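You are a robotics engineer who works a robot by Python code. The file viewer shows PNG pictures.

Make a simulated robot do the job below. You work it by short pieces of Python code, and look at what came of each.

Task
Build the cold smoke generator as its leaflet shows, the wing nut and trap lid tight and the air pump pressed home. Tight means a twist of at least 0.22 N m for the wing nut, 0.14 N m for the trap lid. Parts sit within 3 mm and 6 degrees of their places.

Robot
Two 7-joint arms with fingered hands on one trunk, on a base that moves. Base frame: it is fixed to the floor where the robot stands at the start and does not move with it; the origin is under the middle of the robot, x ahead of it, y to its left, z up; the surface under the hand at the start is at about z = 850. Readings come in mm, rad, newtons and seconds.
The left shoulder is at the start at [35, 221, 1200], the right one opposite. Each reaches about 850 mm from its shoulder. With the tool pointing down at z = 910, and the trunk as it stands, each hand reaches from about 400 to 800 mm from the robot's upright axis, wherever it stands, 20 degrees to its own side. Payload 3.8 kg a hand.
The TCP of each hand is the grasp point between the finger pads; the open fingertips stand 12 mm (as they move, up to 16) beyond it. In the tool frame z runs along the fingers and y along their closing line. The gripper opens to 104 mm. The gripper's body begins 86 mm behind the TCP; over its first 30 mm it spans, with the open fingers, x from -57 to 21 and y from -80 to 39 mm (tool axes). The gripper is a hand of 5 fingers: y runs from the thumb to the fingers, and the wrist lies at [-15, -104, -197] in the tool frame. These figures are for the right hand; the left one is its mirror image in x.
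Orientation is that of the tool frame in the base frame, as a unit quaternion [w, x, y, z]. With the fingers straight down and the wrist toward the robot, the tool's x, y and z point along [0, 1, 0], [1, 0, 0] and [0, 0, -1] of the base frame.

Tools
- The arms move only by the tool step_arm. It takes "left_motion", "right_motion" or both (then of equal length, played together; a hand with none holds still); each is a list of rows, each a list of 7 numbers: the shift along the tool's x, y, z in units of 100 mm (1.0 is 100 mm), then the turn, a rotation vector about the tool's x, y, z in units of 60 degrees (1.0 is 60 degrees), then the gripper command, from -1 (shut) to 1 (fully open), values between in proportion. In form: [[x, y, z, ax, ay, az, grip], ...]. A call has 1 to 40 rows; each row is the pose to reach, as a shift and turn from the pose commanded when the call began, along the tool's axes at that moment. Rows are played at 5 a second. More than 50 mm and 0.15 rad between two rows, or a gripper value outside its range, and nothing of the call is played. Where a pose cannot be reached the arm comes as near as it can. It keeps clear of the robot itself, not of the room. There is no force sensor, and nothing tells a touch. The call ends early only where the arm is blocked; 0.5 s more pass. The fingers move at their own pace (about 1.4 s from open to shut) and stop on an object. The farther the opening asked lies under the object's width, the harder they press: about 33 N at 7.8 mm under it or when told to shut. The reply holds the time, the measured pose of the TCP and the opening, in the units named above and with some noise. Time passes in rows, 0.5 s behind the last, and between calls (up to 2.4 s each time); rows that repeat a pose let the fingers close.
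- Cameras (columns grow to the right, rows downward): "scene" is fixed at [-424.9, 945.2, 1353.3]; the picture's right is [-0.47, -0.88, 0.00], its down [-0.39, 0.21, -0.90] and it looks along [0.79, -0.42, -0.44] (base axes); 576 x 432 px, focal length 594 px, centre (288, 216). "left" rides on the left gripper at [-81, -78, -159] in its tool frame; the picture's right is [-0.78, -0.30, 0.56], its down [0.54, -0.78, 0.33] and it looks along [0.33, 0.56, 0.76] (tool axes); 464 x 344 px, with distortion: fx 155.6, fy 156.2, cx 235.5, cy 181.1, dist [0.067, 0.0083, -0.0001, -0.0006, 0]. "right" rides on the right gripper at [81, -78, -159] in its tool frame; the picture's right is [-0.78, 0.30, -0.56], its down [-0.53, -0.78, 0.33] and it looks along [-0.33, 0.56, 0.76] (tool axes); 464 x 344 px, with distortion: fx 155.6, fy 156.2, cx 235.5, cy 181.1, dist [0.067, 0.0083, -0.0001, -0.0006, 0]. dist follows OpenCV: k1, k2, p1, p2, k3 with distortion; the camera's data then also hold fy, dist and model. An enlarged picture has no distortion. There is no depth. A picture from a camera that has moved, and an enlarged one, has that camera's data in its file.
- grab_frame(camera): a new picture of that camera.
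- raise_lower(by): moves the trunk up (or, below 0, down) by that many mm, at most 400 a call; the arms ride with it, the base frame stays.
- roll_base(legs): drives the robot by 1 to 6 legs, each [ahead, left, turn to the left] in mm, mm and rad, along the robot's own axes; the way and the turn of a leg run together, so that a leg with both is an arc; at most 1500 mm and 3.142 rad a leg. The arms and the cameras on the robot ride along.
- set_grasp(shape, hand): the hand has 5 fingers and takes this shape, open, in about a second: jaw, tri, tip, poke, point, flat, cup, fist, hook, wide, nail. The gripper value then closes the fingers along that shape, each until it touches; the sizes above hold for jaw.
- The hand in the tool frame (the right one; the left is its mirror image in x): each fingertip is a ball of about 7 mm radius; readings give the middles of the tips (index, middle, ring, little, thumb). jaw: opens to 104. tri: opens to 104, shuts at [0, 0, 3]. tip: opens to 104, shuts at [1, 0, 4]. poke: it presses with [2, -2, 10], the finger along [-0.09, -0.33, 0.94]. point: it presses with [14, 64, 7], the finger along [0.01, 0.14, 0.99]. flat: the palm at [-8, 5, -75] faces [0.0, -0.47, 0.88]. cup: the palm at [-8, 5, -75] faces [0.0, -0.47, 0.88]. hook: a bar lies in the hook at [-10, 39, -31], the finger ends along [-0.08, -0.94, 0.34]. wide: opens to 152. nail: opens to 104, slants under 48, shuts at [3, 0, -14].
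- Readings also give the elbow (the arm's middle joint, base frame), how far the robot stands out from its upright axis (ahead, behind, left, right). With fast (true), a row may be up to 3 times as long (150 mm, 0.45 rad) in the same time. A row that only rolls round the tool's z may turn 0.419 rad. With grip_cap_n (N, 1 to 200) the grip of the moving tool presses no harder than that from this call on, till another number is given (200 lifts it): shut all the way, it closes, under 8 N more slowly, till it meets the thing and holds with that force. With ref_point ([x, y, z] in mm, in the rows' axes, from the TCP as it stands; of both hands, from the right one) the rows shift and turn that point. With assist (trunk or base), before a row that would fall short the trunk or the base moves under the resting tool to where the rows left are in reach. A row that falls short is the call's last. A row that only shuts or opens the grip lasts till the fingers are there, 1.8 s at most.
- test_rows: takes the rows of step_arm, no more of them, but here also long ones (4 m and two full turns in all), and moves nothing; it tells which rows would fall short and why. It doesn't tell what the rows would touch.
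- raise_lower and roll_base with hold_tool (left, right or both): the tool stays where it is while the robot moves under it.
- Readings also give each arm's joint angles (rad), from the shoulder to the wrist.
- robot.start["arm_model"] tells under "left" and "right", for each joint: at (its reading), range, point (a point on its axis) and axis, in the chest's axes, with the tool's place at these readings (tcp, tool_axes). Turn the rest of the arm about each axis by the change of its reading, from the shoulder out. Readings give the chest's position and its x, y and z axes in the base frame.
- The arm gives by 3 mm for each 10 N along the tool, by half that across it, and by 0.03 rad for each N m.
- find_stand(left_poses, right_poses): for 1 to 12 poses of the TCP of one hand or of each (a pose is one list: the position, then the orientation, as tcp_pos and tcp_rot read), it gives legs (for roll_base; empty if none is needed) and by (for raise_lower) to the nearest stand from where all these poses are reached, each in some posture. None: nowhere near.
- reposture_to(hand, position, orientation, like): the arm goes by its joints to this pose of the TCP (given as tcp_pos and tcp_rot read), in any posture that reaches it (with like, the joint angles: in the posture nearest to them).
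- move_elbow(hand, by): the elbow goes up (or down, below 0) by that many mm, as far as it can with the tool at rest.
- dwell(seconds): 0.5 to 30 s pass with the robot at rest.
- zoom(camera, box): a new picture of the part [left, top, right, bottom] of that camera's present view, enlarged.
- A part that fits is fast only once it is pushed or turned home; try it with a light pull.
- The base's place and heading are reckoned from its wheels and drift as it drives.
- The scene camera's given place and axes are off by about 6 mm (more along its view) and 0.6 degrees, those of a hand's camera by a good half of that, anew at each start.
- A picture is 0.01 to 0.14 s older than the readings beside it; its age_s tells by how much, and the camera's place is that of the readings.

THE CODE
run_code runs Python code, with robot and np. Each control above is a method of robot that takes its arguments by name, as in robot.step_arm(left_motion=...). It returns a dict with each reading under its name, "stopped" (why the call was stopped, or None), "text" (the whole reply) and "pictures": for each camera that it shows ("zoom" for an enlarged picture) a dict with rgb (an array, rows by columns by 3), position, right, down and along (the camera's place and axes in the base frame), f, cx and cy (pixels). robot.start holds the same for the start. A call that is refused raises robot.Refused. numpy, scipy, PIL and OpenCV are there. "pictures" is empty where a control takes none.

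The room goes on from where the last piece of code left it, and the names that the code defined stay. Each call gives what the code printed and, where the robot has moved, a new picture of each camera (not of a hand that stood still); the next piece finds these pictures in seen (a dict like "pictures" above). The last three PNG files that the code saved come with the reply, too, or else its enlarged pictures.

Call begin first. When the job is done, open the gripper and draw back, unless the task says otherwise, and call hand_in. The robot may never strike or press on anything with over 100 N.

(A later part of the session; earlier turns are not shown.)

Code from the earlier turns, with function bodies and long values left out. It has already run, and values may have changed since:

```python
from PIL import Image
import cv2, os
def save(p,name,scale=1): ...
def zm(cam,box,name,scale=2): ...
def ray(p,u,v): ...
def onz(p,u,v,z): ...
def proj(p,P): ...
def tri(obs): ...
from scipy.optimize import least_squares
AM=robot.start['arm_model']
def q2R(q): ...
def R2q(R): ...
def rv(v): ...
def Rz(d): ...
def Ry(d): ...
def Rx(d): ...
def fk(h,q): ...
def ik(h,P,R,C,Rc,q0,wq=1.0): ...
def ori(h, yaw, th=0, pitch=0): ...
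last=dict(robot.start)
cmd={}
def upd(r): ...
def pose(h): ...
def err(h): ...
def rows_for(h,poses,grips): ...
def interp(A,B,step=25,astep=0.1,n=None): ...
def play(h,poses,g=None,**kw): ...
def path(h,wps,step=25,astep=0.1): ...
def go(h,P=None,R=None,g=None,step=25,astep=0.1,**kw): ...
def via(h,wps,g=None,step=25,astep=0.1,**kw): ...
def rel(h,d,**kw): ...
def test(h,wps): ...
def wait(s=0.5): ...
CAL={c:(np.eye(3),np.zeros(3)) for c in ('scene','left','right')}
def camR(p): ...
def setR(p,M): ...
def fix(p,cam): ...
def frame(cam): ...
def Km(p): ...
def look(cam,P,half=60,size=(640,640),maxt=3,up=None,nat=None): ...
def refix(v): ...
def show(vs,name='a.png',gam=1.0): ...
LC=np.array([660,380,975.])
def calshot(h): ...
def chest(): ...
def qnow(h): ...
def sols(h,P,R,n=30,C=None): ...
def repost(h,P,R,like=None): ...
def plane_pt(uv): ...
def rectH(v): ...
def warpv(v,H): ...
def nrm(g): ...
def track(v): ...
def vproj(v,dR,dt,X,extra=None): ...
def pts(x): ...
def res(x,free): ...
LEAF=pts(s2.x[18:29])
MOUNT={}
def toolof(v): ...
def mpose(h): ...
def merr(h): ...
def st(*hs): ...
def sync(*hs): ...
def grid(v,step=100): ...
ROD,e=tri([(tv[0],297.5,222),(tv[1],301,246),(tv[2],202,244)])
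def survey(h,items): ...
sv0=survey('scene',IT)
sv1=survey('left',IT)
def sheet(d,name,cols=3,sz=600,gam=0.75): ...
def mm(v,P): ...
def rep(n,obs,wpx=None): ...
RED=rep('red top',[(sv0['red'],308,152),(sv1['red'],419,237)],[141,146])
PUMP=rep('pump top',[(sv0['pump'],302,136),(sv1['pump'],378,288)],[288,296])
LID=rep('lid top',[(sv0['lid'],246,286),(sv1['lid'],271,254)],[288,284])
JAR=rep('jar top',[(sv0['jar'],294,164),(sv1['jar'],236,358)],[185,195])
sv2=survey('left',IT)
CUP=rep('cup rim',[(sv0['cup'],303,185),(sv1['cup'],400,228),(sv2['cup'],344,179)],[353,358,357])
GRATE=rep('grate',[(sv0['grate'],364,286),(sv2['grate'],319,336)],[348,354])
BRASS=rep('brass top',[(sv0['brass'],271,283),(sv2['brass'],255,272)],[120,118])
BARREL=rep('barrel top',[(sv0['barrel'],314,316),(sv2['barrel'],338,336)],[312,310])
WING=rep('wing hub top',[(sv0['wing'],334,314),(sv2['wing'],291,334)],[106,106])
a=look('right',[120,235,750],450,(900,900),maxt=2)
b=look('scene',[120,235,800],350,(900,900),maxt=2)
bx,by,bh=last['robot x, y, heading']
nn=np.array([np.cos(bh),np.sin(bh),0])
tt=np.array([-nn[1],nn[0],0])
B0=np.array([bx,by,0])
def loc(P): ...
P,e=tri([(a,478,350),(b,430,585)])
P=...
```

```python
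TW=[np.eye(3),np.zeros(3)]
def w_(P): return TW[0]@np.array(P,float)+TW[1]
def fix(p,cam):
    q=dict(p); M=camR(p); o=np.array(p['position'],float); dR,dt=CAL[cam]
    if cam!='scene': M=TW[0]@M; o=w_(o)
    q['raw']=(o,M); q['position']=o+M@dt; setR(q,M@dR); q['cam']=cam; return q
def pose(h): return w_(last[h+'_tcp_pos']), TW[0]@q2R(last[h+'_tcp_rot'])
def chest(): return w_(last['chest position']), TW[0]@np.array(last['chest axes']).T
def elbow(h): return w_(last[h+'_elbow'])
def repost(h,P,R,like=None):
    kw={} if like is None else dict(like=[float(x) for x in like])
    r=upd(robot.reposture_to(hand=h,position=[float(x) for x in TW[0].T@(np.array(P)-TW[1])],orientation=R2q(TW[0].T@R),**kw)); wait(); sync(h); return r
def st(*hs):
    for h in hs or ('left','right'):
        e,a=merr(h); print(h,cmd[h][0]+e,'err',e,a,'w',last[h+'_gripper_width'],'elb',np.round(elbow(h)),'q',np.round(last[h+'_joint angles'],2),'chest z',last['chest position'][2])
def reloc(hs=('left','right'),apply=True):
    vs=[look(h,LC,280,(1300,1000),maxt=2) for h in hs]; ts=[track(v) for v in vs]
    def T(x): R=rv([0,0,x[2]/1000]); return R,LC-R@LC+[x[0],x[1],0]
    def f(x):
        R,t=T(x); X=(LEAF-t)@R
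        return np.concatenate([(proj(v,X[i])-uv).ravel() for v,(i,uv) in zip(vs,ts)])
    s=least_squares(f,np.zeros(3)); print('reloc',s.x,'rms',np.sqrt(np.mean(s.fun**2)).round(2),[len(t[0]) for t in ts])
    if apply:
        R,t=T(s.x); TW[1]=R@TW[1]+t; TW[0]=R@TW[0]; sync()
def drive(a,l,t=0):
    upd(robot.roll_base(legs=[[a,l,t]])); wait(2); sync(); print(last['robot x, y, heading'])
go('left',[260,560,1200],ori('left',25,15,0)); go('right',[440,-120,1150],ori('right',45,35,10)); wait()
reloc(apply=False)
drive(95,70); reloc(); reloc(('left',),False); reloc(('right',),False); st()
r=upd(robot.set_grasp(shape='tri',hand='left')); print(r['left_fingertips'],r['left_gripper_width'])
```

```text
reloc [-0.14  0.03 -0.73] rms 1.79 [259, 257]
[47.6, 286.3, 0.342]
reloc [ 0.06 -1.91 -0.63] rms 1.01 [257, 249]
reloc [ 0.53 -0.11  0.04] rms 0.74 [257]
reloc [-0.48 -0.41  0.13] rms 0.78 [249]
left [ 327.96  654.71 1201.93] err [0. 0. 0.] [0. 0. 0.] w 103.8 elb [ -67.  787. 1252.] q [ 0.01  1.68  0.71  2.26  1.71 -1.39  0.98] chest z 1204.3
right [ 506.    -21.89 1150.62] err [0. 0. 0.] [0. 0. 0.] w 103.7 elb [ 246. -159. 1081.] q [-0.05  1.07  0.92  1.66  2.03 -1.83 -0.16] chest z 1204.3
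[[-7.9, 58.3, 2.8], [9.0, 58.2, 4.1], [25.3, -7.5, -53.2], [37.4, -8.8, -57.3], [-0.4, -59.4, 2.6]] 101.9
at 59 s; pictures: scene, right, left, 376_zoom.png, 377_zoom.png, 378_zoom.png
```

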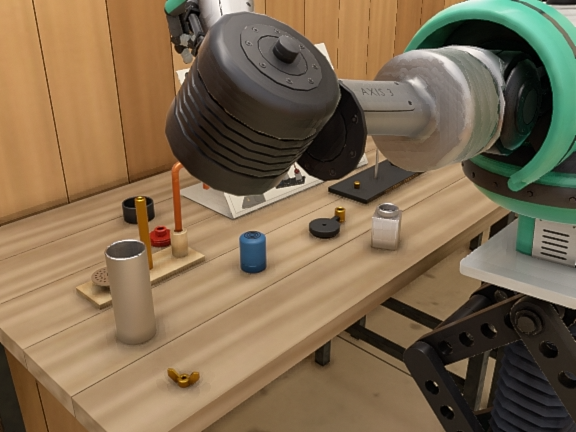

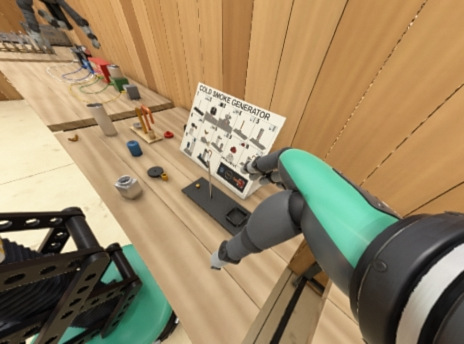

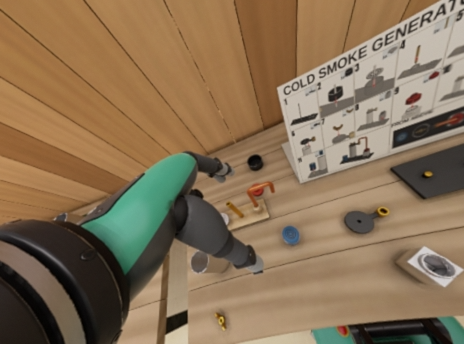

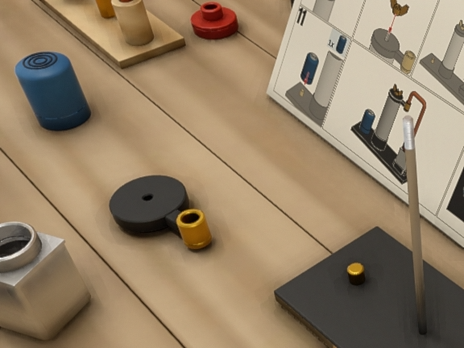

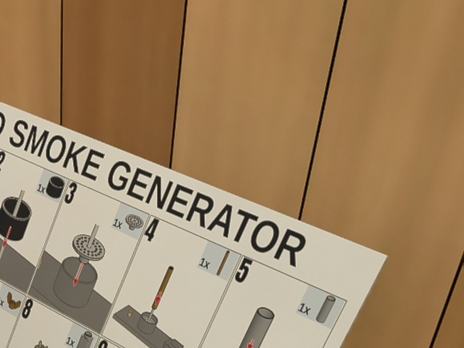

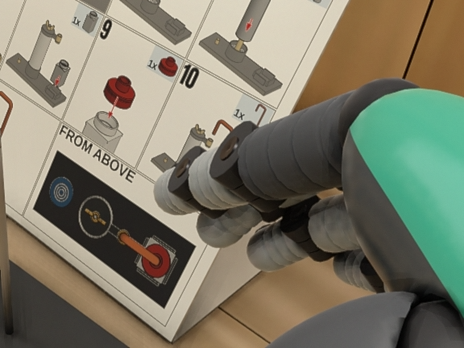

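```python
def setg(h,g,n=1,**kw): return play(h,[cmd[h]]*n,g,**kw)
def gw(w): return float(np.clip(w/52.-1,-1,1))
def tips(h): return np.array(last[h+'_fingertips'])
def blank(): Image.new('RGB',(8,8)).save('z.png')
for w in (85,70,55,40,25,12,0):
    r=setg('left',gw(w)); print(w,r['left_gripper_width'],tips('left')[[0,1,4]].tolist())
setg('left',gw(90))
HD=19.5
Rc_=ori('left',HD,25)
Pc=np.array([CUP[0],CUP[1],876])
print(test('left',[([560,700,1150],Rc_),([CUP[0],CUP[1],1100],Rc_),(Pc,Rc_)]))
for yaw in (HD,HD+15,HD+30):
    R=ori('left',yaw,25); print(yaw,'wrist',Pc+R@[15,-104,-197],[(round(m,2),q.round(1).tolist(),e.round().tolist()) for m,q,e in sols('left',Pc,R,8)[:3]])
blank()
```

```text
85 86.5 [[-9.0, 50.2, 4.7], [8.3, 49.8, 3.4], [-0.3, -49.8, 2.6]]
70 63.6 [[-8.0, 38.3, 4.6], [9.1, 38.9, 3.9], [0.0, -36.7, 3.3]]
55 53.2 [[-8.5, 33.5, 3.6], [8.7, 34.1, 3.9], [-0.3, -35.2, 3.4]]
40 38.7 [[-7.4, 27.0, 3.3], [8.9, 26.8, 3.9], [0.1, -28.0, 3.8]]
25 22.4 [[-7.4, 17.3, 2.7], [9.7, 14.9, 2.4], [-1.0, -10.5, 1.1]]
12 11.1 [[-8.7, 10.4, 3.5], [8.9, 9.5, 2.5], [0.1, -7.0, 1.0]]
0 0.1 [[-8.1, 2.9, 4.5], [8.5, 1.8, 3.0], [-0.2, -2.7, 2.3]]
left hand would fall short: row 11, 12, 13 (row 11: joint 1, 2 at its end (1 is at the shoulder); short by 17.0 mm and 0.0 rad; another posture of the arm reaches the last pose; with assist the robot looks for a place from which the rows are in reach)
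left fingertips at the last pose, as now bent (base frame): [[679.0, 741.0, 877.0], [674.0, 756.0, 870.0], [605.0, 774.0, 917.0], [600.0, 786.0, 918.0], [577.0, 714.0, 875.0]]
19.5 wrist [ 496.49  787.86 1048.2 ] [(np.float64(0.12), [1.5, -0.3, 1.9, 0.9, -0.9, -1.0, -0.8], [291.0, 553.0, 1155.0]), (np.float64(0.08), [1.3, 0.6, -1.3, 0.9, -1.5, 0.7, -2.9], [180.0, 727.0, 1116.0]), (np.float64(0.07), [1.2, 0.6, -1.1, 0.9, -1.7, 0.7, -2.9], [177.0, 720.0, 1096.0])]
34.5 wrist [ 486.29  752.19 1048.2 ] [(np.float64(1.0), [1.0, 0.6, -0.9, 1.1, 0.9, -0.8, 0.7], [159.0, 717.0, 1066.0]), (np.float64(0.73), [1.2, 0.7, -1.3, 1.1, -2.0, 0.7, -2.3], [163.0, 737.0, 1110.0]), (np.float64(0.72), [1.2, 0.7, -1.3, 1.1, -2.0, 0.7, -2.3], [162.0, 735.0, 1104.0])]
49.5 wrist [ 485.67  715.1  1048.2 ] [(np.float64(1.03), [1.1, 0.6, -1.0, 1.2, 0.7, -0.9, 1.3], [157.0, 722.0, 1072.0]), (np.float64(0.78), [1.5, 0.7, -1.8, 1.2, 0.9, -0.6, 1.6], [176.0, 742.0, 1157.0]), (np.float64(0.48), [1.2, 0.7, -1.3, 1.2, -2.4, 0.8, -1.8], [160.0, 734.0, 1098.0])]
at 68 s; pictures: scene, left, z.png
```

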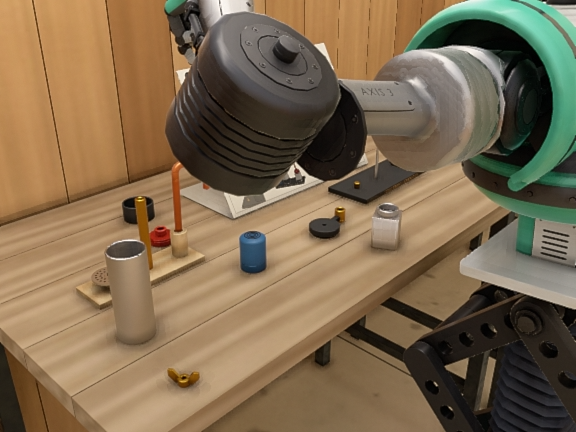

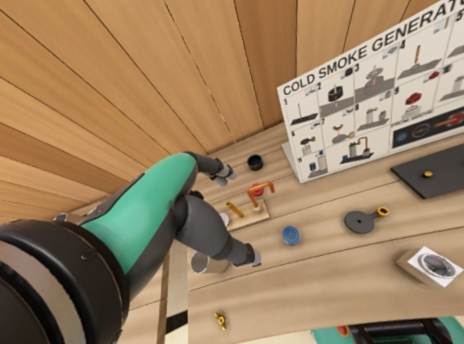

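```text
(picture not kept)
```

```python
def fkf(h,q):
    m=AM[h]
    if 'A' not in m:
        m['A']=np.array(m['axis']); m['A']/=np.linalg.norm(m['A'],axis=1)[:,None]; m['Pp']=np.array(m['point']); m['K']=[np.array([[0,-a[2],a[1]],[a[2],0,-a[0]],[-a[1],a[0],0]]) for a in m['A']]; m['K2']=[k@k for k in m['K']]
    R=np.eye(3); t=np.zeros(3); pts=np.zeros((7,3)); axs=np.zeros((7,3))
    for i in range(7):
        d=q[i]-m['at'][i]; p=m['Pp'][i]; Ri=np.eye(3)+np.sin(d)*m['K'][i]+(1-np.cos(d))*m['K2'][i]
        pts[i]=R@p+t; axs[i]=R@m['A'][i]; t=R@(p-Ri@p)+t; R=R@Ri
    return R@np.array(m['tcp'])+t, R@np.array(m['tool_axes']).T, pts, axs
def ik2(h,P,R,q,ez=None,it=60,CR=None):
    C,Rc=CR or chest(); Pl=Rc.T@(np.array(P)-C); Rl=Rc.T@R; lo,hi=np.array(AM[h]['range']).T; q=np.array(q,float)
    for k in range(it):
        p,r,pts,ax=fkf(h,q); e=np.r_[Pl-p,200*cv2.Rodrigues(Rl@r.T)[0].ravel()]
        J=np.vstack([np.cross(ax,p-pts).T,200*ax.T]); Ji=J.T@np.linalg.inv(J@J.T+np.eye(6)*(25 if k<it-15 else 1)); dq=Ji@e
        if ez is not None and k<it-6:
            je=np.zeros(7); je[:3]=np.cross(ax[:3],pts[3]-pts[:3])@Rc[2]; nv=np.linalg.svd(J)[2][-1]; g=je@nv
            dq+=nv*np.clip((ez-(Rc@pts[3]+C)[2])*g/(g*g+400),-.15,.15)
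        elif np.linalg.norm(e)<0.05: break
        dq*=min(1,0.4/max(1e-9,np.abs(dq).max())); q=np.clip(q+dq,lo+.02,hi-.02)
    return q,np.linalg.norm(e),pts@Rc.T+C,np.minimum(q-lo,hi-q).min()
SEEDS=[[a,b,c,1.2,d,e,f] for a,b,c in [(1.6,.5,-1.8),(1.,.7,-.8),(0,1.2,.6)] for d,e,f in [(1.4,-1,0.3),(-1.4,1,-2),(-1.4,1,2),(0,-1,1.5),(2.4,-1,-1)]]
def scan(h,P,R,ezs=(1100,1180,1260),top=3,CR=None):
    for ez in ezs:
        out=[]
        for s in SEEDS:
            q,e,pts,m=ik2(h,P,R,s,ez,CR=CR)
            if e<1 and not any(np.abs(q-o[1]).max()<0.2 for o in out): out.append((m,q,pts[3]))
        for m,q,e in sorted(out,key=lambda o:-o[0]+abs(o[2][2]-ez)/100)[:top]: print('  ez',ez,'margin %.2f'%m,q,e.round())
print('cup'); scan('left',Pc,Rc_)
print('cup up'); scan('left',Pc+[0,0,200],Rc_,(1260,))
print('rod top'); scan('left',ROD+[0,0,40],Rc_,(1200,1300))
print('rod low'); scan('left',[ROD[0],ROD[1],889],Rc_,(1200,1300))
```

```text
cup
  ez 1100 margin 0.85 [ 1.2   0.6  -1.16  0.88  1.5  -0.73  0.22] [ 178.  722. 1100.]
  ez 1100 margin 0.08 [ 1.2   0.6  -1.15  0.88 -1.64  0.73 -2.93] [ 178.  722. 1100.]
  ez 1180 margin 0.42 [ 1.64  0.58 -2.13  0.88  2.44 -0.43 -0.01] [ 201.  724. 1180.]
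  ez 1260 margin 0.02 [ 1.73  0.51 -2.39  0.88  2.84 -0.39 -0.22] [ 213.  714. 1199.]
cup up
  ez 1260 margin 0.60 [ 1.95  0.69 -1.97  1.04  2.09 -0.77  0.34] [ 170.  742. 1260.]
  ez 1260 margin 0.20 [ 1.95  0.69 -1.97  1.04 -1.05  0.77 -2.81] [ 170.  742. 1260.]
rod top
  ez 1200 margin 0.39 [ 1.63 -0.01 -1.38  1.57  0.89 -1.37  1.72] [ 290.  576. 1200.]
  ez 1200 margin 0.39 [ 1.63 -0.01 -1.38  1.57 -2.26  1.38 -1.42] [ 290.  575. 1200.]
  ez 1300 margin 0.40 [ 2.02 -0.   -1.73  1.57  1.22 -1.07  1.9 ] [ 274.  571. 1300.]
  ez 1300 margin 0.40 [ 2.02 -0.   -1.73  1.57 -1.93  1.07 -1.24] [ 274.  571. 1300.]
rod low
  ez 1200 margin 0.30 [ 1.7  -0.11 -2.02  1.48  0.79 -0.9   2.19] [ 295.  550. 1200.]
  ez 1200 margin 0.30 [ 1.7  -0.11 -2.02  1.48 -2.35  0.9  -0.95] [ 295.  550. 1200.]
at 68 s; pictures: none, as the robot has not moved
```

```python
Pe=np.array([420,720,1220.])
q,e,pts_,m=ik2('left',Pe,Rc_,[1.95,0.69,-1.97,1.04,2.09,-0.77,0.34],1270); print(q,e,pts_[3],m)
C,Rc=chest()
for s in np.linspace(0,1,6):
    p,r,pp,_=fkf('left',qnow('left')*(1-s)+q*s); print((Rc@p+C).round(),(Rc@pp[3]+C).round())
r=repost('left',Pe,Rc_,q); st('left')
print(test('left',[([560,715,1150],Rc_),([CUP[0],CUP[1],1050],Rc_),(Pc,Rc_)]))
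blank()
```

```text
[ 2.5   1.31 -1.98  1.78  1.89 -1.17  0.63] 2.842170943040401e-14 [ -16.17  791.66 1270.  ] 0.4663400186815463
[ 327.  655. 1202.] [ -68.  787. 1249.]
[ 336.  683. 1204.] [ -75.  789. 1226.]
[ 357.  691. 1203.] [ -61.  793. 1209.]
[ 384.  687. 1203.] [ -37.  797. 1211.]
[ 408.  690. 1208.] [ -17.  798. 1233.]
[ 420.  720. 1220.] [ -16.  792. 1270.]
left [ 418.99  719.82 1219.73] err [0. 0. 0.] [0. 0. 0.] w 90.9 elb [ -11.  795. 1261.] q [-0.85  1.81  1.38  1.79  1.84 -1.2   0.64] chest z 1208.5
left hand would fall short: row 9, 10, 11 (row 9: joint 1, 2 at its end (1 is at the shoulder); short by 29.0 mm and 0.0 rad; another posture of the arm reaches the last pose; with assist the robot looks for a place from which the rows are in reach)
left fingertips at the last pose, as now bent (base frame): [[680.0, 744.0, 877.0], [674.0, 759.0, 869.0], [606.0, 776.0, 916.0], [600.0, 788.0, 918.0], [578.0, 716.0, 874.0]]
at 73 s; pictures: scene, left, z.png
```

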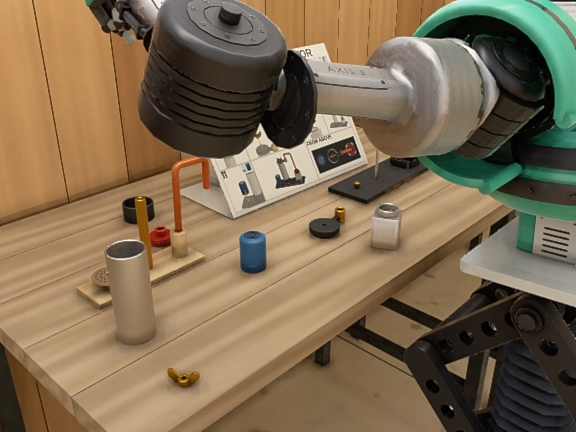

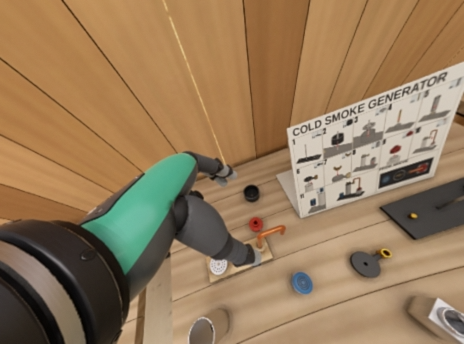

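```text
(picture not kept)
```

```python
def melb(h,by):
    r=upd(robot.move_elbow(hand=h,by=float(by))); return r
melb('left',-130); st('left')
wp=[([560,715,1170],Rc_),([CUP[0],CUP[1],1050],Rc_),(Pc,Rc_)]
print(test('left',wp))
blank()
```

```text
left [ 418.62  719.83 1220.06] err [-0.37  0.02  0.33] [ 0.03 -0.01  0.01] w 90.9 elb [  -2.  796. 1242.] q [-1.08  1.81  1.66  1.78  1.79 -1.26  0.65] chest z 1206.1
left hand would fall short: row 10, 11, 12 (row 10: joint 1, 2 at its end (1 is at the shoulder); short by 29.0 mm and 0.0 rad; another posture of the arm reaches the last pose; with assist the robot looks for a place from which the rows are in reach)
left fingertips at the last pose, as now bent (base frame): [[680.0, 744.0, 877.0], [674.0, 759.0, 869.0], [606.0, 776.0, 916.0], [600.0, 788.0, 918.0], [578.0, 716.0, 874.0]]
at 74 s; pictures: scene, z.png
```

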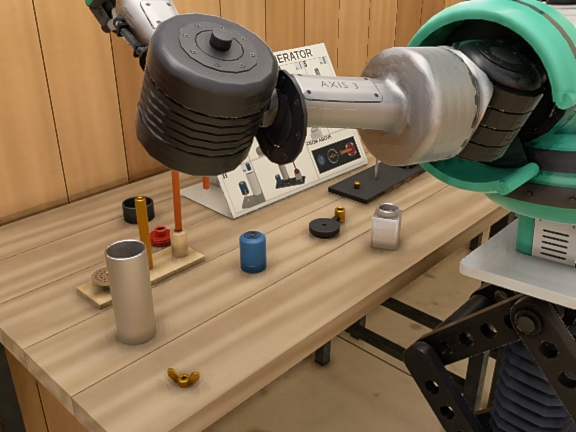

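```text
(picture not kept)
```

```python
go('left',[310,680,1200],Rc_); st('left')
melb('left',-(elbow('left')[2]-1130)); st('left')
print(test('left',wp))
blank()
```

```text
left [ 312.33  679.79 1200.82] err [ 2.33 -0.21  0.82] [ 0.21 -0.03  0.07] w 90.9 elb [ -96.  781. 1203.] q [-0.94  1.47  1.64  2.2   1.84 -1.33  0.75] chest z 1205.5
left [ 312.1   680.31 1201.  ] err [2.1  0.31 1.  ] [ 0.05 -0.01  0.01] w 90.9 elb [ -41.  789. 1136.] q [ 0.45  1.24  0.39  2.2   1.64 -1.62  0.79] chest z 1206.0
every row is in reach
left fingertips at the last pose, as now bent (base frame): [[680.0, 744.0, 877.0], [674.0, 759.0, 869.0], [605.0, 776.0, 916.0], [600.0, 788.0, 917.0], [578.0, 716.0, 873.0]]
at 78 s; pictures: scene, left, z.png
```

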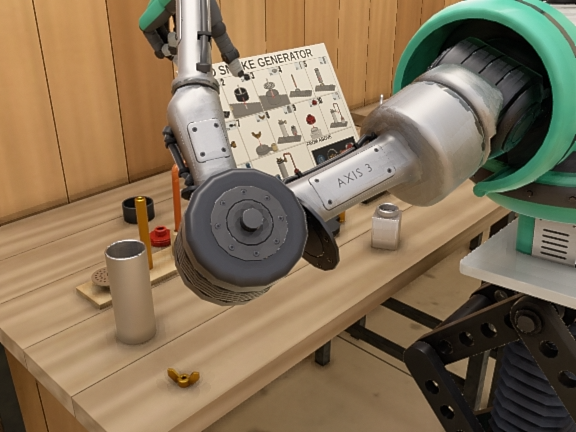

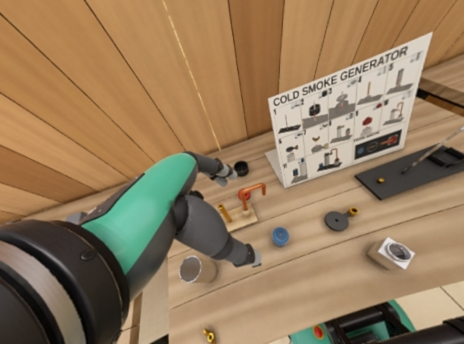

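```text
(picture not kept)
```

```python
def servo(h,P=None,R=None,tol=0.25,n=4,verbose=False,**kw):
    P=cmd[h][0].copy() if P is None else np.array(P,float); R=cmd[h][1].copy() if R is None else R
    if np.linalg.norm(P-cmd[h][0])>1e-6 or np.abs(R-cmd[h][1]).max()>1e-6: go(h,P,R,**kw)
    for i in range(n):
        e,a=merr(h)
        if verbose: print('  servo',e,a)
        if np.linalg.norm(e)<tol and np.linalg.norm(a)<0.15: break
        if np.linalg.norm(e)>8: print('large error',e); break
        play(h,[(P-e,rv(-np.radians(a))@R)]*2); cmd[h]=(P.copy(),R.copy())
    return merr(h)
go('left',[560,715,1170],Rc_); st('left')
servo('left',[CUP[0],CUP[1],1040],Rc_,verbose=True); st('left')
v=look('left',CUP,70,(700,700),maxt=2); show(grid(v),'a.png',0.7)
```

```text
left [ 560.8   715.54 1170.1 ] err [0.8  0.54 0.1 ] [-0.01  0.21 -0.1 ] w 90.9 elb [ 162.  750. 1152.] q [ 1.35  0.7  -0.6   1.35  1.19 -1.48  0.54] chest z 1204.9
  servo [-0.34  0.69  1.4 ] [0.12 0.11 0.11]
  servo [1.63 0.01 0.58] [ 0.09  0.11 -0.04]
  servo [-0.06  0.73 -0.38] [ 0.16  0.11 -0.04]
  servo [-0.6  -0.93 -0.41] [-0.1  -0.38  0.08]
left [ 627.32  732.53 1040.09] err [0.46 1.25 0.09] [0.15 0.12 0.02] w 90.9 elb [ 187.  724. 1123.] q [ 1.25  0.56 -0.68  1.05  1.13 -1.18  0.35] chest z 1204.5
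at 86 s; pictures: scene, left, a.png
```

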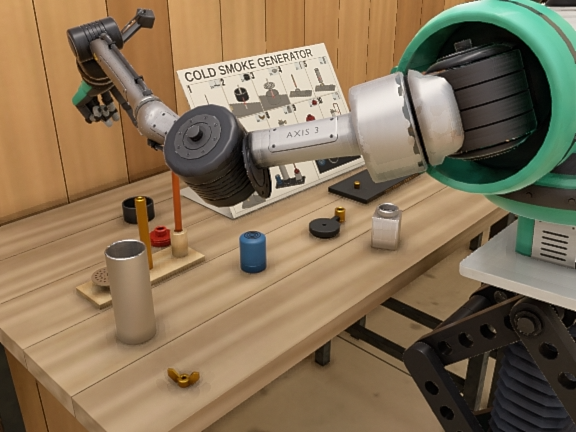

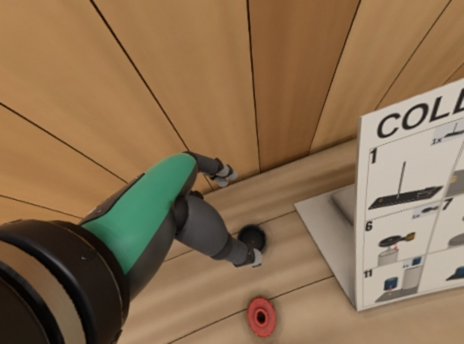

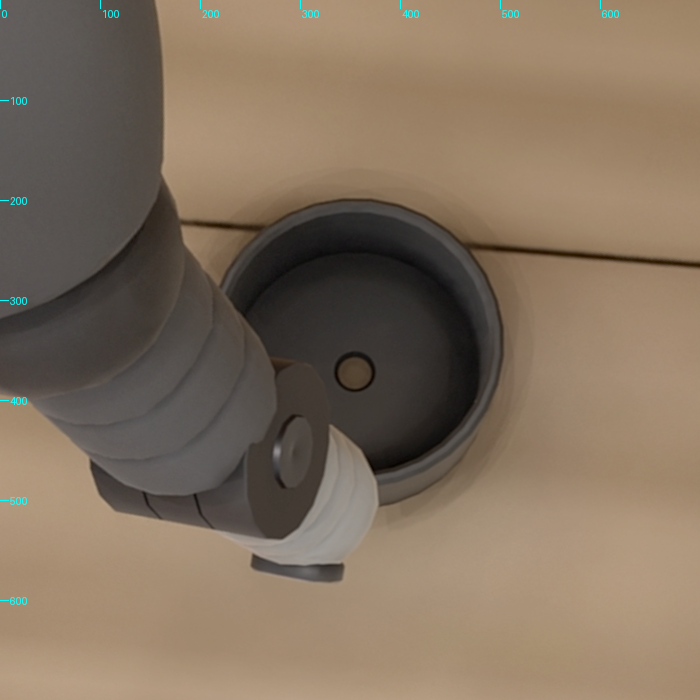

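```python
def pr(t):
    e,a=merr('left'); P,R=pose('left'); print(t,e,a,'reading',P-cmd['left'][0],'q',last['left_joint angles'],last['chest position'])
pr('now'); wait(1); pr('dwell')
for i in range(3): play('left',[cmd['left']]); pr('zero')
for i in range(4): rel('left',[0.5,0,0]); pr('+x')
for i in range(4): rel('left',[-0.5,0,0]); pr('-x')
for i in range(3): rel('left',[0,0,-5]); pr('-z')
wait(1); pr('dwell'); blank()
```

```text
now [0.46 1.25 0.09] [0.15 0.12 0.02] reading [-1.07  1.53 -0.4 ] q [1.25, 0.565, -0.681, 1.052, 1.134, -1.185, 0.349] [42.6, 287.5, 1204.5]
dwell [0.63 1.13 0.21] [0.14 0.1  0.02] reading [-0.97  1.43 -0.3 ] q [1.25, 0.565, -0.681, 1.052, 1.134, -1.185, 0.349] [42.6, 287.5, 1204.5]
zero [0.52 1.13 0.21] [0.14 0.1  0.02] reading [-0.97  1.53 -0.3 ] q [1.25, 0.565, -0.681, 1.052, 1.134, -1.185, 0.349] [42.6, 287.5, 1204.5]
zero [0.53 1.25 0.22] [0.14 0.1  0.03] reading [-0.97  1.53 -0.3 ] q [1.25, 0.565, -0.681, 1.052, 1.134, -1.185, 0.349] [42.6, 287.5, 1204.5]
zero [0.52 1.25 0.22] [0.14 0.1  0.03] reading [-1.07  1.53 -0.3 ] q [1.25, 0.565, -0.681, 1.052, 1.134, -1.185, 0.349] [42.6, 287.5, 1204.5]
+x [ 0.7  -0.74  0.15] [0.06 0.12 0.  ] reading [-0.17 -0.27  0.2 ] q [1.253, 0.562, -0.682, 1.047, 1.133, -1.185, 0.347] [42.6, 287.6, 1204.5]
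+x [ 0.19 -0.66 -0.03] [0.08 0.12 0.02] reading [-0.67 -0.17  0.  ] q [1.253, 0.562, -0.682, 1.047, 1.133, -1.185, 0.347] [42.6, 287.5, 1204.5]
+x [ 1.11 -0.55 -0.17] [0.11 0.08 0.02] reading [0.93 1.43 0.1 ] q [1.253, 0.56, -0.682, 1.044, 1.133, -1.183, 0.346] [42.6, 287.5, 1204.5]
+x [1.08 1.18 1.22] [0.16 0.11 0.08] reading [-0.57  0.73  0.3 ] q [1.258, 0.557, -0.682, 1.035, 1.133, -1.185, 0.342] [42.7, 287.5, 1204.5]
-x [ 1.38  0.81 -1.45] [0.16 0.08 0.04] reading [ 0.13  1.53 -1.2 ] q [1.253, 0.56, -0.682, 1.042, 1.133, -1.183, 0.346] [42.6, 287.5, 1204.5]
-x [ 2.19  0.68 -0.95] [0.15 0.08 0.02] reading [ 0.93  1.33 -0.7 ] q [1.253, 0.559, -0.682, 1.04, 1.133, -1.183, 0.344] [42.6, 287.5, 1204.5]
-x [1.01 1.69 1.06] [0.12 0.14 0.05] reading [1.13 0.03 0.7 ] q [1.253, 0.56, -0.681, 1.044, 1.133, -1.185, 0.346] [42.7, 287.5, 1204.5]
-x [ 1.05  0.14 -0.58] [ 0.15  0.1  -0.  ] reading [-0.47  1.13  0.3 ] q [1.248, 0.565, -0.681, 1.054, 1.133, -1.187, 0.349] [42.7, 287.5, 1204.5]
-z [-0.46  1.37 -0.62] [0.17 0.06 0.05] reading [-0.17  1.93  0.3 ] q [1.239, 0.564, -0.681, 1.052, 1.133, -1.178, 0.346] [42.7, 287.6, 1204.5]
-z [ 1.59  0.95 -0.22] [ 0.15  0.13 -0.07] reading [ 1.93  1.33 -1.5 ] q [1.23, 0.564, -0.679, 1.049, 1.131, -1.169, 0.34] [42.7, 287.6, 1204.5]
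-z [ 0.77  0.6  -0.61] [0.11 0.11 0.06] reading [ 0.13 -0.17 -0.8 ] q [1.22, 0.564, -0.681, 1.056, 1.129, -1.161, 0.344] [42.7, 287.6, 1204.5]
dwell [ 1.09  0.96 -0.56] [0.13 0.07 0.08] reading [ 0.33  0.23 -0.7 ] q [1.222, 0.564, -0.681, 1.054, 1.129, -1.161, 0.342] [42.6, 287.5, 1204.5]
at 95 s; pictures: scene, left, z.png
```

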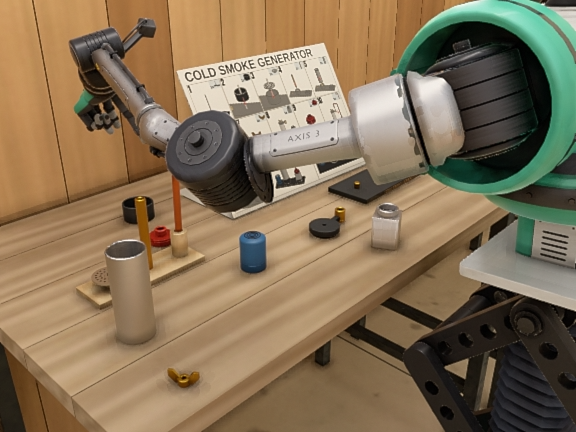

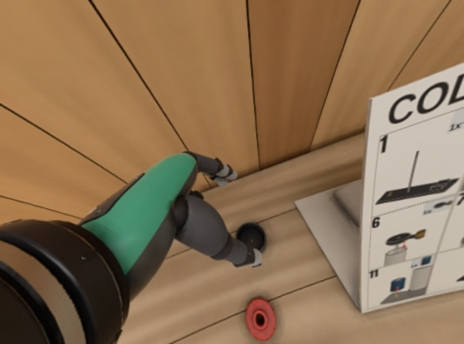

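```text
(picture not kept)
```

```python
P0=cmd['left'][0].copy(); sn=frame('scene'); uv=proj(sn,P0+[40,15,10]); box=[int(uv[0]-48),int(uv[1]-36),int(uv[0]+48),int(uv[1]+36)]
def zs(): return robot.zoom(camera='scene',box=box)['pictures']['zoom']
z0=zs(); g0=cv2.cvtColor(z0['rgb'],cv2.COLOR_RGB2GRAY); k=mm(z0,P0)
msk=np.zeros_like(g0); msk[:240,200:420]=255; msk[cv2.erode((z0['rgb'][...,0].astype(int)-z0['rgb'][...,2]<35).astype(np.uint8),np.ones((7,7)))==0]=0
f0=cv2.goodFeaturesToTrack(g0,30,0.05,8,mask=msk)
def shift():
    g=cv2.cvtColor(zs()['rgb'],cv2.COLOR_RGB2GRAY); p,s,e=cv2.calcOpticalFlowPyrLK(g0,g,f0,None,winSize=(15,15),maxLevel=3); return np.median((p-f0)[:,0],0)*k
rr=sn['right']; dd=sn['down']
for d in [rr*.5]*4+[-rr*.5]*4+[dd*.5]*3+[-dd*.5]*3+[rr*15,-rr*15,dd*15,-dd*15]:
    rel('left',d); D=cmd['left'][0]-P0; Pm=mpose('left')[0]-P0; print('cmd',np.array([D@rr,D@dd]),'seen',shift(),'cam reading',np.array([Pm@rr,Pm@dd]))
show(z0,'a.png')
```

```text
cmd [ 0.5 -0. ] seen [0.1  0.01] cam reading [-1.33  0.28]
cmd [ 1. -0.] seen [ 0.91 -0.44] cam reading [0.79 0.26]
cmd [ 1.5 -0. ] seen [ 0.77 -0.3 ] cam reading [0.66 0.52]
cmd [ 2. -0.] seen [ 0.78 -0.01] cam reading [0.62 0.65]
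cmd [ 1.5 -0. ] seen [ 0.84 -0.02] cam reading [0.69 0.59]
cmd [ 1. -0.] seen [-0.12  0.42] cam reading [-1.18 -0.32]
cmd [ 0.5 -0. ] seen [-0.15  0.28] cam reading [-1.08 -0.62]
cmd [0. 0.] seen [-1.3  -0.31] cam reading [-1.38 -0.02]
cmd [0.  0.5] seen [-1.58  0.09] cam reading [-1.6   0.76]
cmd [0. 1.] seen [-0.53  0.77] cam reading [-1.17  2.33]
cmd [0.  1.5] seen [-0.56  0.91] cam reading [-1.26  2.37]
cmd [0. 1.] seen [-0.67  0.87] cam reading [-1.3   2.43]
cmd [0.  0.5] seen [-0.72  0.81] cam reading [-1.36  2.3 ]
cmd [0. 0.] seen [-0.88  0.55] cam reading [-0.81  0.1 ]
cmd [15.  0.] seen [3.62 6.5 ] cam reading [14.86  0.95]
cmd [0. 0.] seen [-0.96  0.28] cam reading [-1.08 -0.66]
cmd [-0. 15.] seen [-0.63 15.69] cam reading [-0.93 16.04]
cmd [0. 0.] seen [-0.2  -0.53] cam reading [-0.54 -0.71]
at 103 s; pictures: scene, a.png
```

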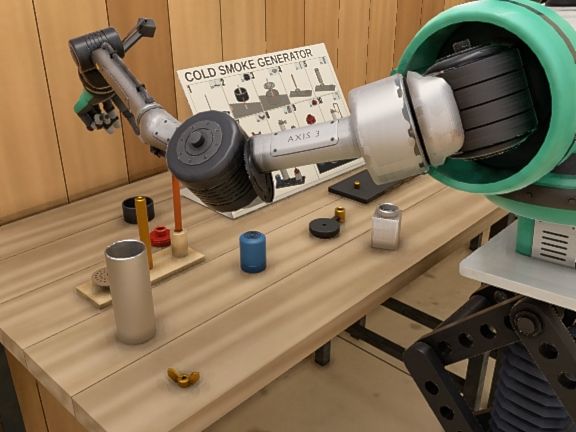

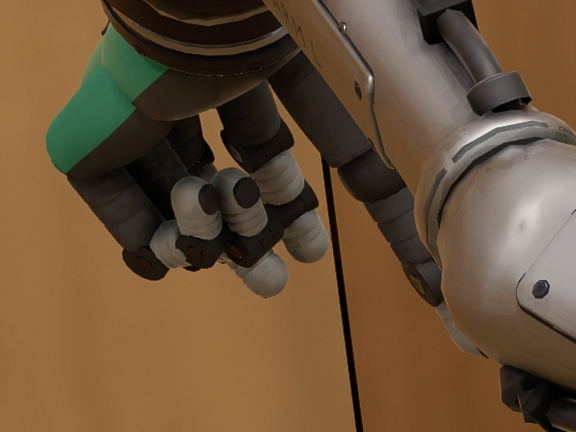

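```python
def trim(h,g=0.5):
    e,a=merr(h); cmd[h]=(cmd[h][0]+g*e,rv(g*np.radians(a))@cmd[h][1]); return e,a
def segd(a,b,c,d):
    s=np.linspace(0,1,25)[:,None]; A=a+(b-a)*s; B=c+(d-c)*s; return np.linalg.norm(A[:,None]-B[None],axis=2).min()
OBS=dict(pipe1=(np.array([436,708.5,860]),np.array([436,708.5,1015]),6),pipe2=(np.array([436,708.5,1015]),np.array([457,648,1015]),6),brass=(np.array([414,770,860]),np.array([414,770,984.5]),8),barrel=(np.array([265,827,850]),np.array([265,827,984.]),27),rod=(np.array([*ROD[:2],860]),ROD,3),
         leafL=(np.array([535,580,855.]),np.array([669,626,1123.]),3),leafT=(np.array([669,626,1123.]),np.array([803,225,1123.]),3))
def wristp(h,P,R): return np.array(P)+R@[15 if h=='left' else -15,-104,-197]
def clear(h,P=None,R=None,E=None):
    P=cmd[h][0] if P is None else np.array(P,float); R=cmd[h][1] if R is None else R; E=elbow(h) if E is None else E; W=wristp(h,P,R); Cm=P+R@MOUNT[h][0]
    d={}
    for k,(a,b,r) in OBS.items():
        d['fore-'+k]=segd(W,E,a,b)-r-42; d['elb-'+k]=segd(E,E,a,b)-r-90; d['cam-'+k]=segd(Cm,Cm+R@[0,-20,-25],a,b)-r-30
    print('clearance',[(k,round(v)) for k,v in sorted(d.items(),key=lambda x:x[1])[:4]])
print(onz(v,355,371,852.5),onz(v,360,340,882.9))
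melb('left',90); trim('left'); st('left'); clear('left')
go('left',[627.2,731.3,950],Rc_,step=15); trim('left'); st('left'); clear('left'); clear('left',Pc)
v=look('left',CUP,70,(700,700),maxt=2); v2=look('scene',[520,750,980],200,(700,700),maxt=2); show([grid(v),v2],'a.png',0.7)
```

```text
[629.4  731.24 852.5 ] [629.54 730.3  882.9 ]
left [ 628.07  731.42 1025.89] err [0.61 0.07 0.45] [0.01 0.07 0.07] w 90.9 elb [ 170.  750. 1200.] q [ 1.65  0.73 -1.57  1.04  1.75 -0.82  0.39] chest z 1205.0
clearance [('cam-leafL', 124), ('cam-leafT', 124), ('elb-barrel', 131), ('fore-pipe1', 149)]
left [627.76 732.3  949.55] err [ 0.28  0.5  -0.22] [ 0.    0.05 -0.03] w 90.9 elb [ 173.  747. 1168.] q [ 1.53  0.71 -1.59  1.01  1.77 -0.7   0.33] chest z 1204.3
clearance [('fore-pipe1', 88), ('fore-pipe2', 88), ('cam-leafL', 98), ('fore-brass', 98)]
clearance [('fore-brass', 39), ('fore-pipe1', 42), ('fore-pipe2', 42), ('cam-pipe2', 73)]
at 106 s; pictures: scene, left, a.png
```

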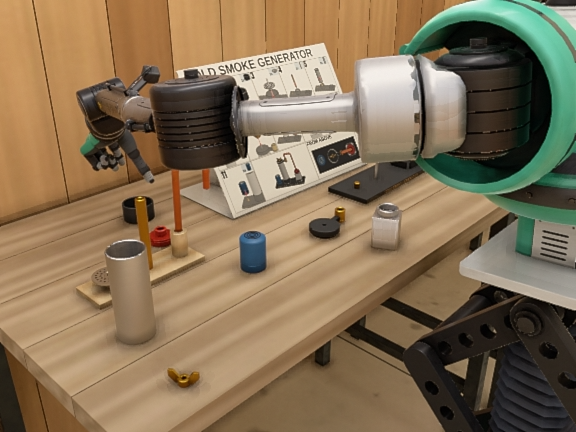

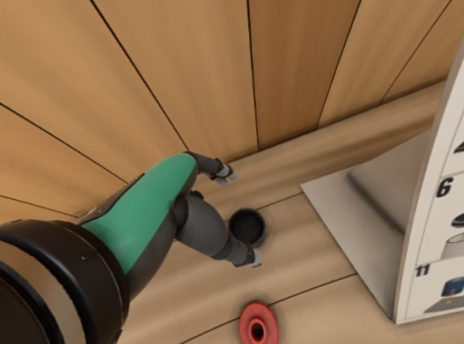

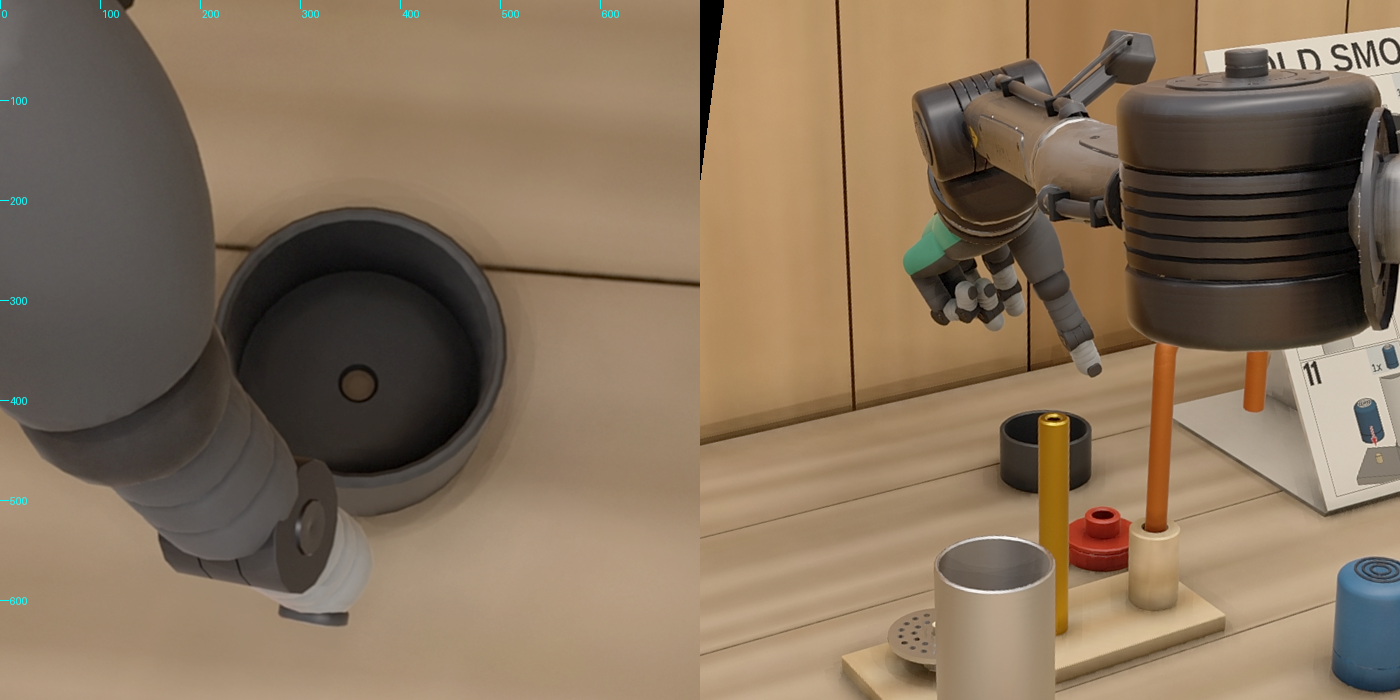

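```python
c=onz(v,362,347,882.9); print(c,onz(v,358,383,852.5))
GP=np.array([0.2,0,3.5])
Pc=np.array([c[0],c[1],872.5])-Rc_@GP
go('left',Pc+[0,0,25],Rc_,step=12); trim('left'); st('left'); clear('left')
go('left',Pc,Rc_,step=8); st('left'); clear('left')
r=setg('left',gw(68)); r=setg('left',-1,2,grip_cap_n=9); st('left'); print(tips('left'))
v=look('left',CUP,60,(700,700),maxt=2); v2=look('scene',CUP,70,(700,700),maxt=2); show([grid(v),grid(v2)],'a.png',0.7)
```

```text
[628.41 729.35 882.9 ] [629.26 730.41 852.5 ]
left [627.34 730.38 899.73] err [-0.32 -0.09 -0.51] [0.04 0.07 0.02] w 90.9 elb [ 178.  737. 1143.] q [ 1.43  0.66 -1.56  0.94  1.77 -0.63  0.26] chest z 1204.3
clearance [('fore-pipe1', 51), ('fore-pipe2', 51), ('fore-brass', 54), ('cam-leafL', 84)]
left [626.34 731.56 875.75] err [-1.63  0.99 -0.01] [0.12 0.15 0.02] w 90.9 elb [ 187.  732. 1135.] q [ 1.4   0.63 -1.58  0.88  1.83 -0.59  0.2 ] chest z 1204.1
clearance [('fore-brass', 34), ('fore-pipe1', 36), ('fore-pipe2', 36), ('cam-pipe2', 74)]
left [626.49 731.38 875.25] err [-1.48  0.81 -0.51] [0.16 0.17 0.01] w 53.7 elb [ 187.  732. 1135.] q [ 1.39  0.63 -1.58  0.88  1.83 -0.59  0.2 ] chest z 1204.1
[[ -8.5  34.7   3.8]
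 [  8.1  34.8   4.3]
 [ 24.8  -6.9 -62. ]
 [ 35.3  -7.5 -68.5]
 [ -0.3 -34.    3.5]]
at 111 s; pictures: scene, left, a.png
```

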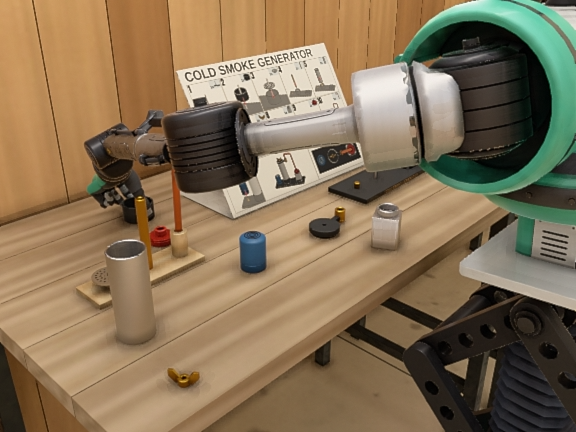

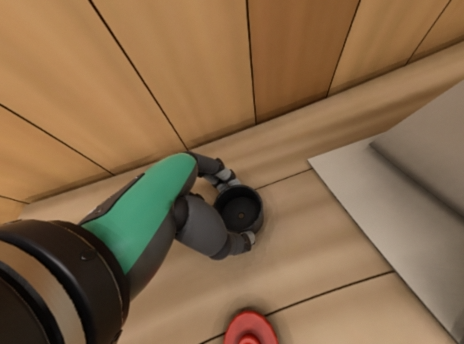

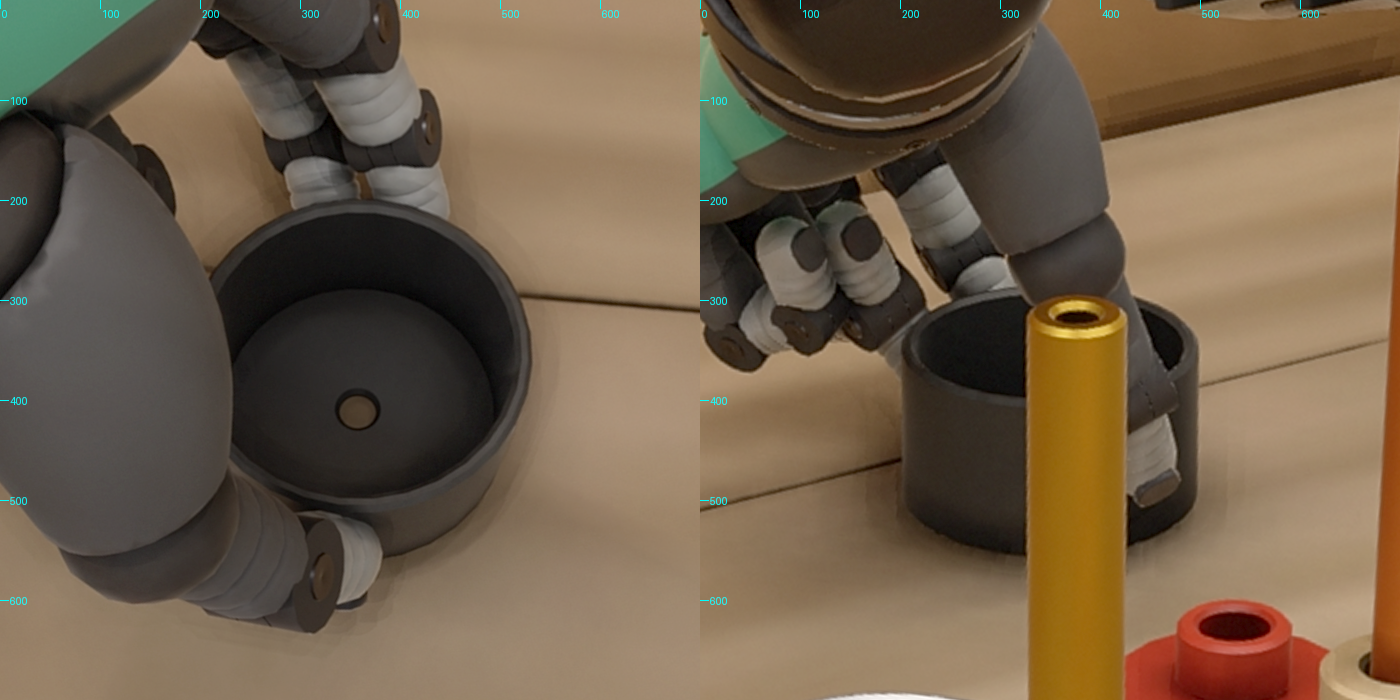

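```python
rel('left',[0,0,25],step=8); rel('left',[0,0,175],step=25); trim('left'); st('left')
Rr1=ori('right',-15,65,0); Pr1=np.array([560,-10,985.])
print('cam',Pr1+Rr1@MOUNT['right'][0],'wrist',wristp('right',Pr1,Rr1))
print(test('right',[([540,-20,1080],ori('right',10,55,0)),(Pr1,Rr1)])); scan('right',Pr1,Rr1,(1050,1150),2); st('right')
Ra=ori('left',0,25)
print(test('left',[([520,700,1130],Rc_),([480,420,1130],Ra),([ROD[0],ROD[1],1100],Ra),([ROD[0],ROD[1],888],Ra)]))
v=look('left',cmd['left'][0],60,(700,700),maxt=2); show([grid(v)],'a.png',0.7)
```

```text
left [ 628.37  732.15 1075.67] err [ 0.2   0.79 -0.04] [-0.06 -0.07 -0.01] w 53.7 elb [ 170.  750. 1224.] q [ 1.74  0.72 -1.57  1.04  1.78 -0.9   0.4 ] chest z 1204.7
cam [ 456.22  -95.94 1125.61] wrist [ 411.69 -161.67 1054.66]
every row is in reach
right fingertips at the last pose, as now bent (base frame): [[618.0, -19.0, 990.0], [617.0, -26.0, 974.0], [616.0, -36.0, 960.0], [607.0, -58.0, 954.0], [504.0, 8.0, 984.0]]
  ez 1050 margin 0.37 [-0.78  0.68  0.9   1.99  1.95 -0.7   0.28] [  82. -149. 1050.]
  ez 1050 margin 0.15 [-0.78  0.68  0.9   1.99 -1.19  0.7  -2.86] [  82. -149. 1050.]
  ez 1150 margin 0.25 [ 1.89  2.22 -2.12  1.99  2.61 -0.42 -0.16] [  97. -192. 1150.]
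  ez 1150 margin 0.02 [ 1.89  2.22 -2.12  1.99 -0.53  0.42  2.98] [  97. -192. 1150.]
right [ 506.34  -21.8  1150.39] err [ 0.34  0.09 -0.23] [-0.01  0.02  0.  ] w 103.7 elb [ 245. -158. 1082.] q [-0.05  1.07  0.92  1.66  2.03 -1.83 -0.16] chest z 1204.7
every row is in reach
left fingertips at the last pose, as now bent (base frame): [[592.0, 217.0, 888.0], [592.0, 233.0, 881.0], [551.0, 277.0, 936.0], [550.0, 290.0, 937.0], [523.0, 225.0, 885.0]]
at 115 s; pictures: scene, left, a.png
```

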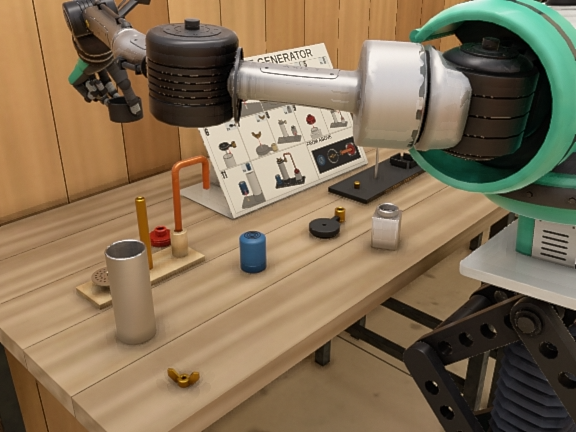

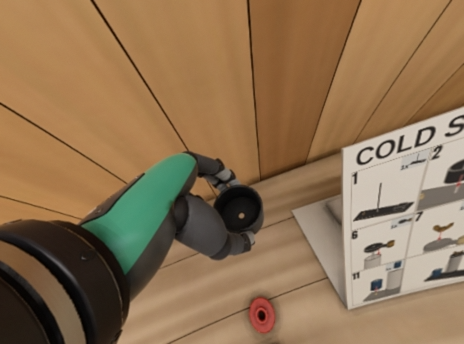

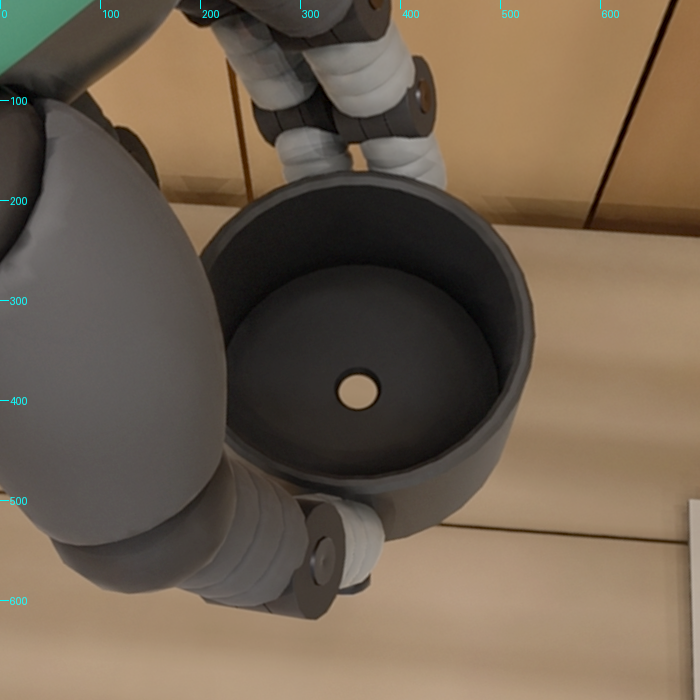

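```python
via('right',[([540,-20,1080],ori('right',10,55,0)),(Pr1,Rr1)]); trim('right',0.7); st('right')
via('left',[([520,700,1130],Rc_),([480,420,1130],Ra),(np.array([ROD[0],ROD[1],1090])-Ra@GP,Ra)]); trim('left'); st('left'); clear('left')
def three(P,half=45,size=(600,600),gam=0.7,name='a.png',cs=('scene','right','left')):
    vs=[look(c,P,half,size,maxt=2) for c in cs]; show([grid(v) for v in vs],name,gam); return vs
vs=three([ROD[0],ROD[1],1070])
```

```text
right [560.43  -8.46 984.98] err [ 0.13  0.46 -0.  ] [-0.05 -0.02 -0.02] w 103.7 elb [122. -54. 949.] q [-0.28  0.35  0.95  1.99  1.5  -1.18  0.38] chest z 1204.7
left [ 555.74  224.95 1092.1 ] err [-0.49 -0.83 -0.58] [ 0.05 -0.05  0.03] w 53.3 elb [ 274.  600. 1268.] q [ 1.9   0.09 -1.64  1.54  1.32 -0.92  1.42] chest z 1204.1
clearance [('cam-rod', 202), ('fore-rod', 214), ('elb-pipe2', 220), ('elb-pipe1', 224)]
at 124 s; pictures: scene, right, left, a.png
```

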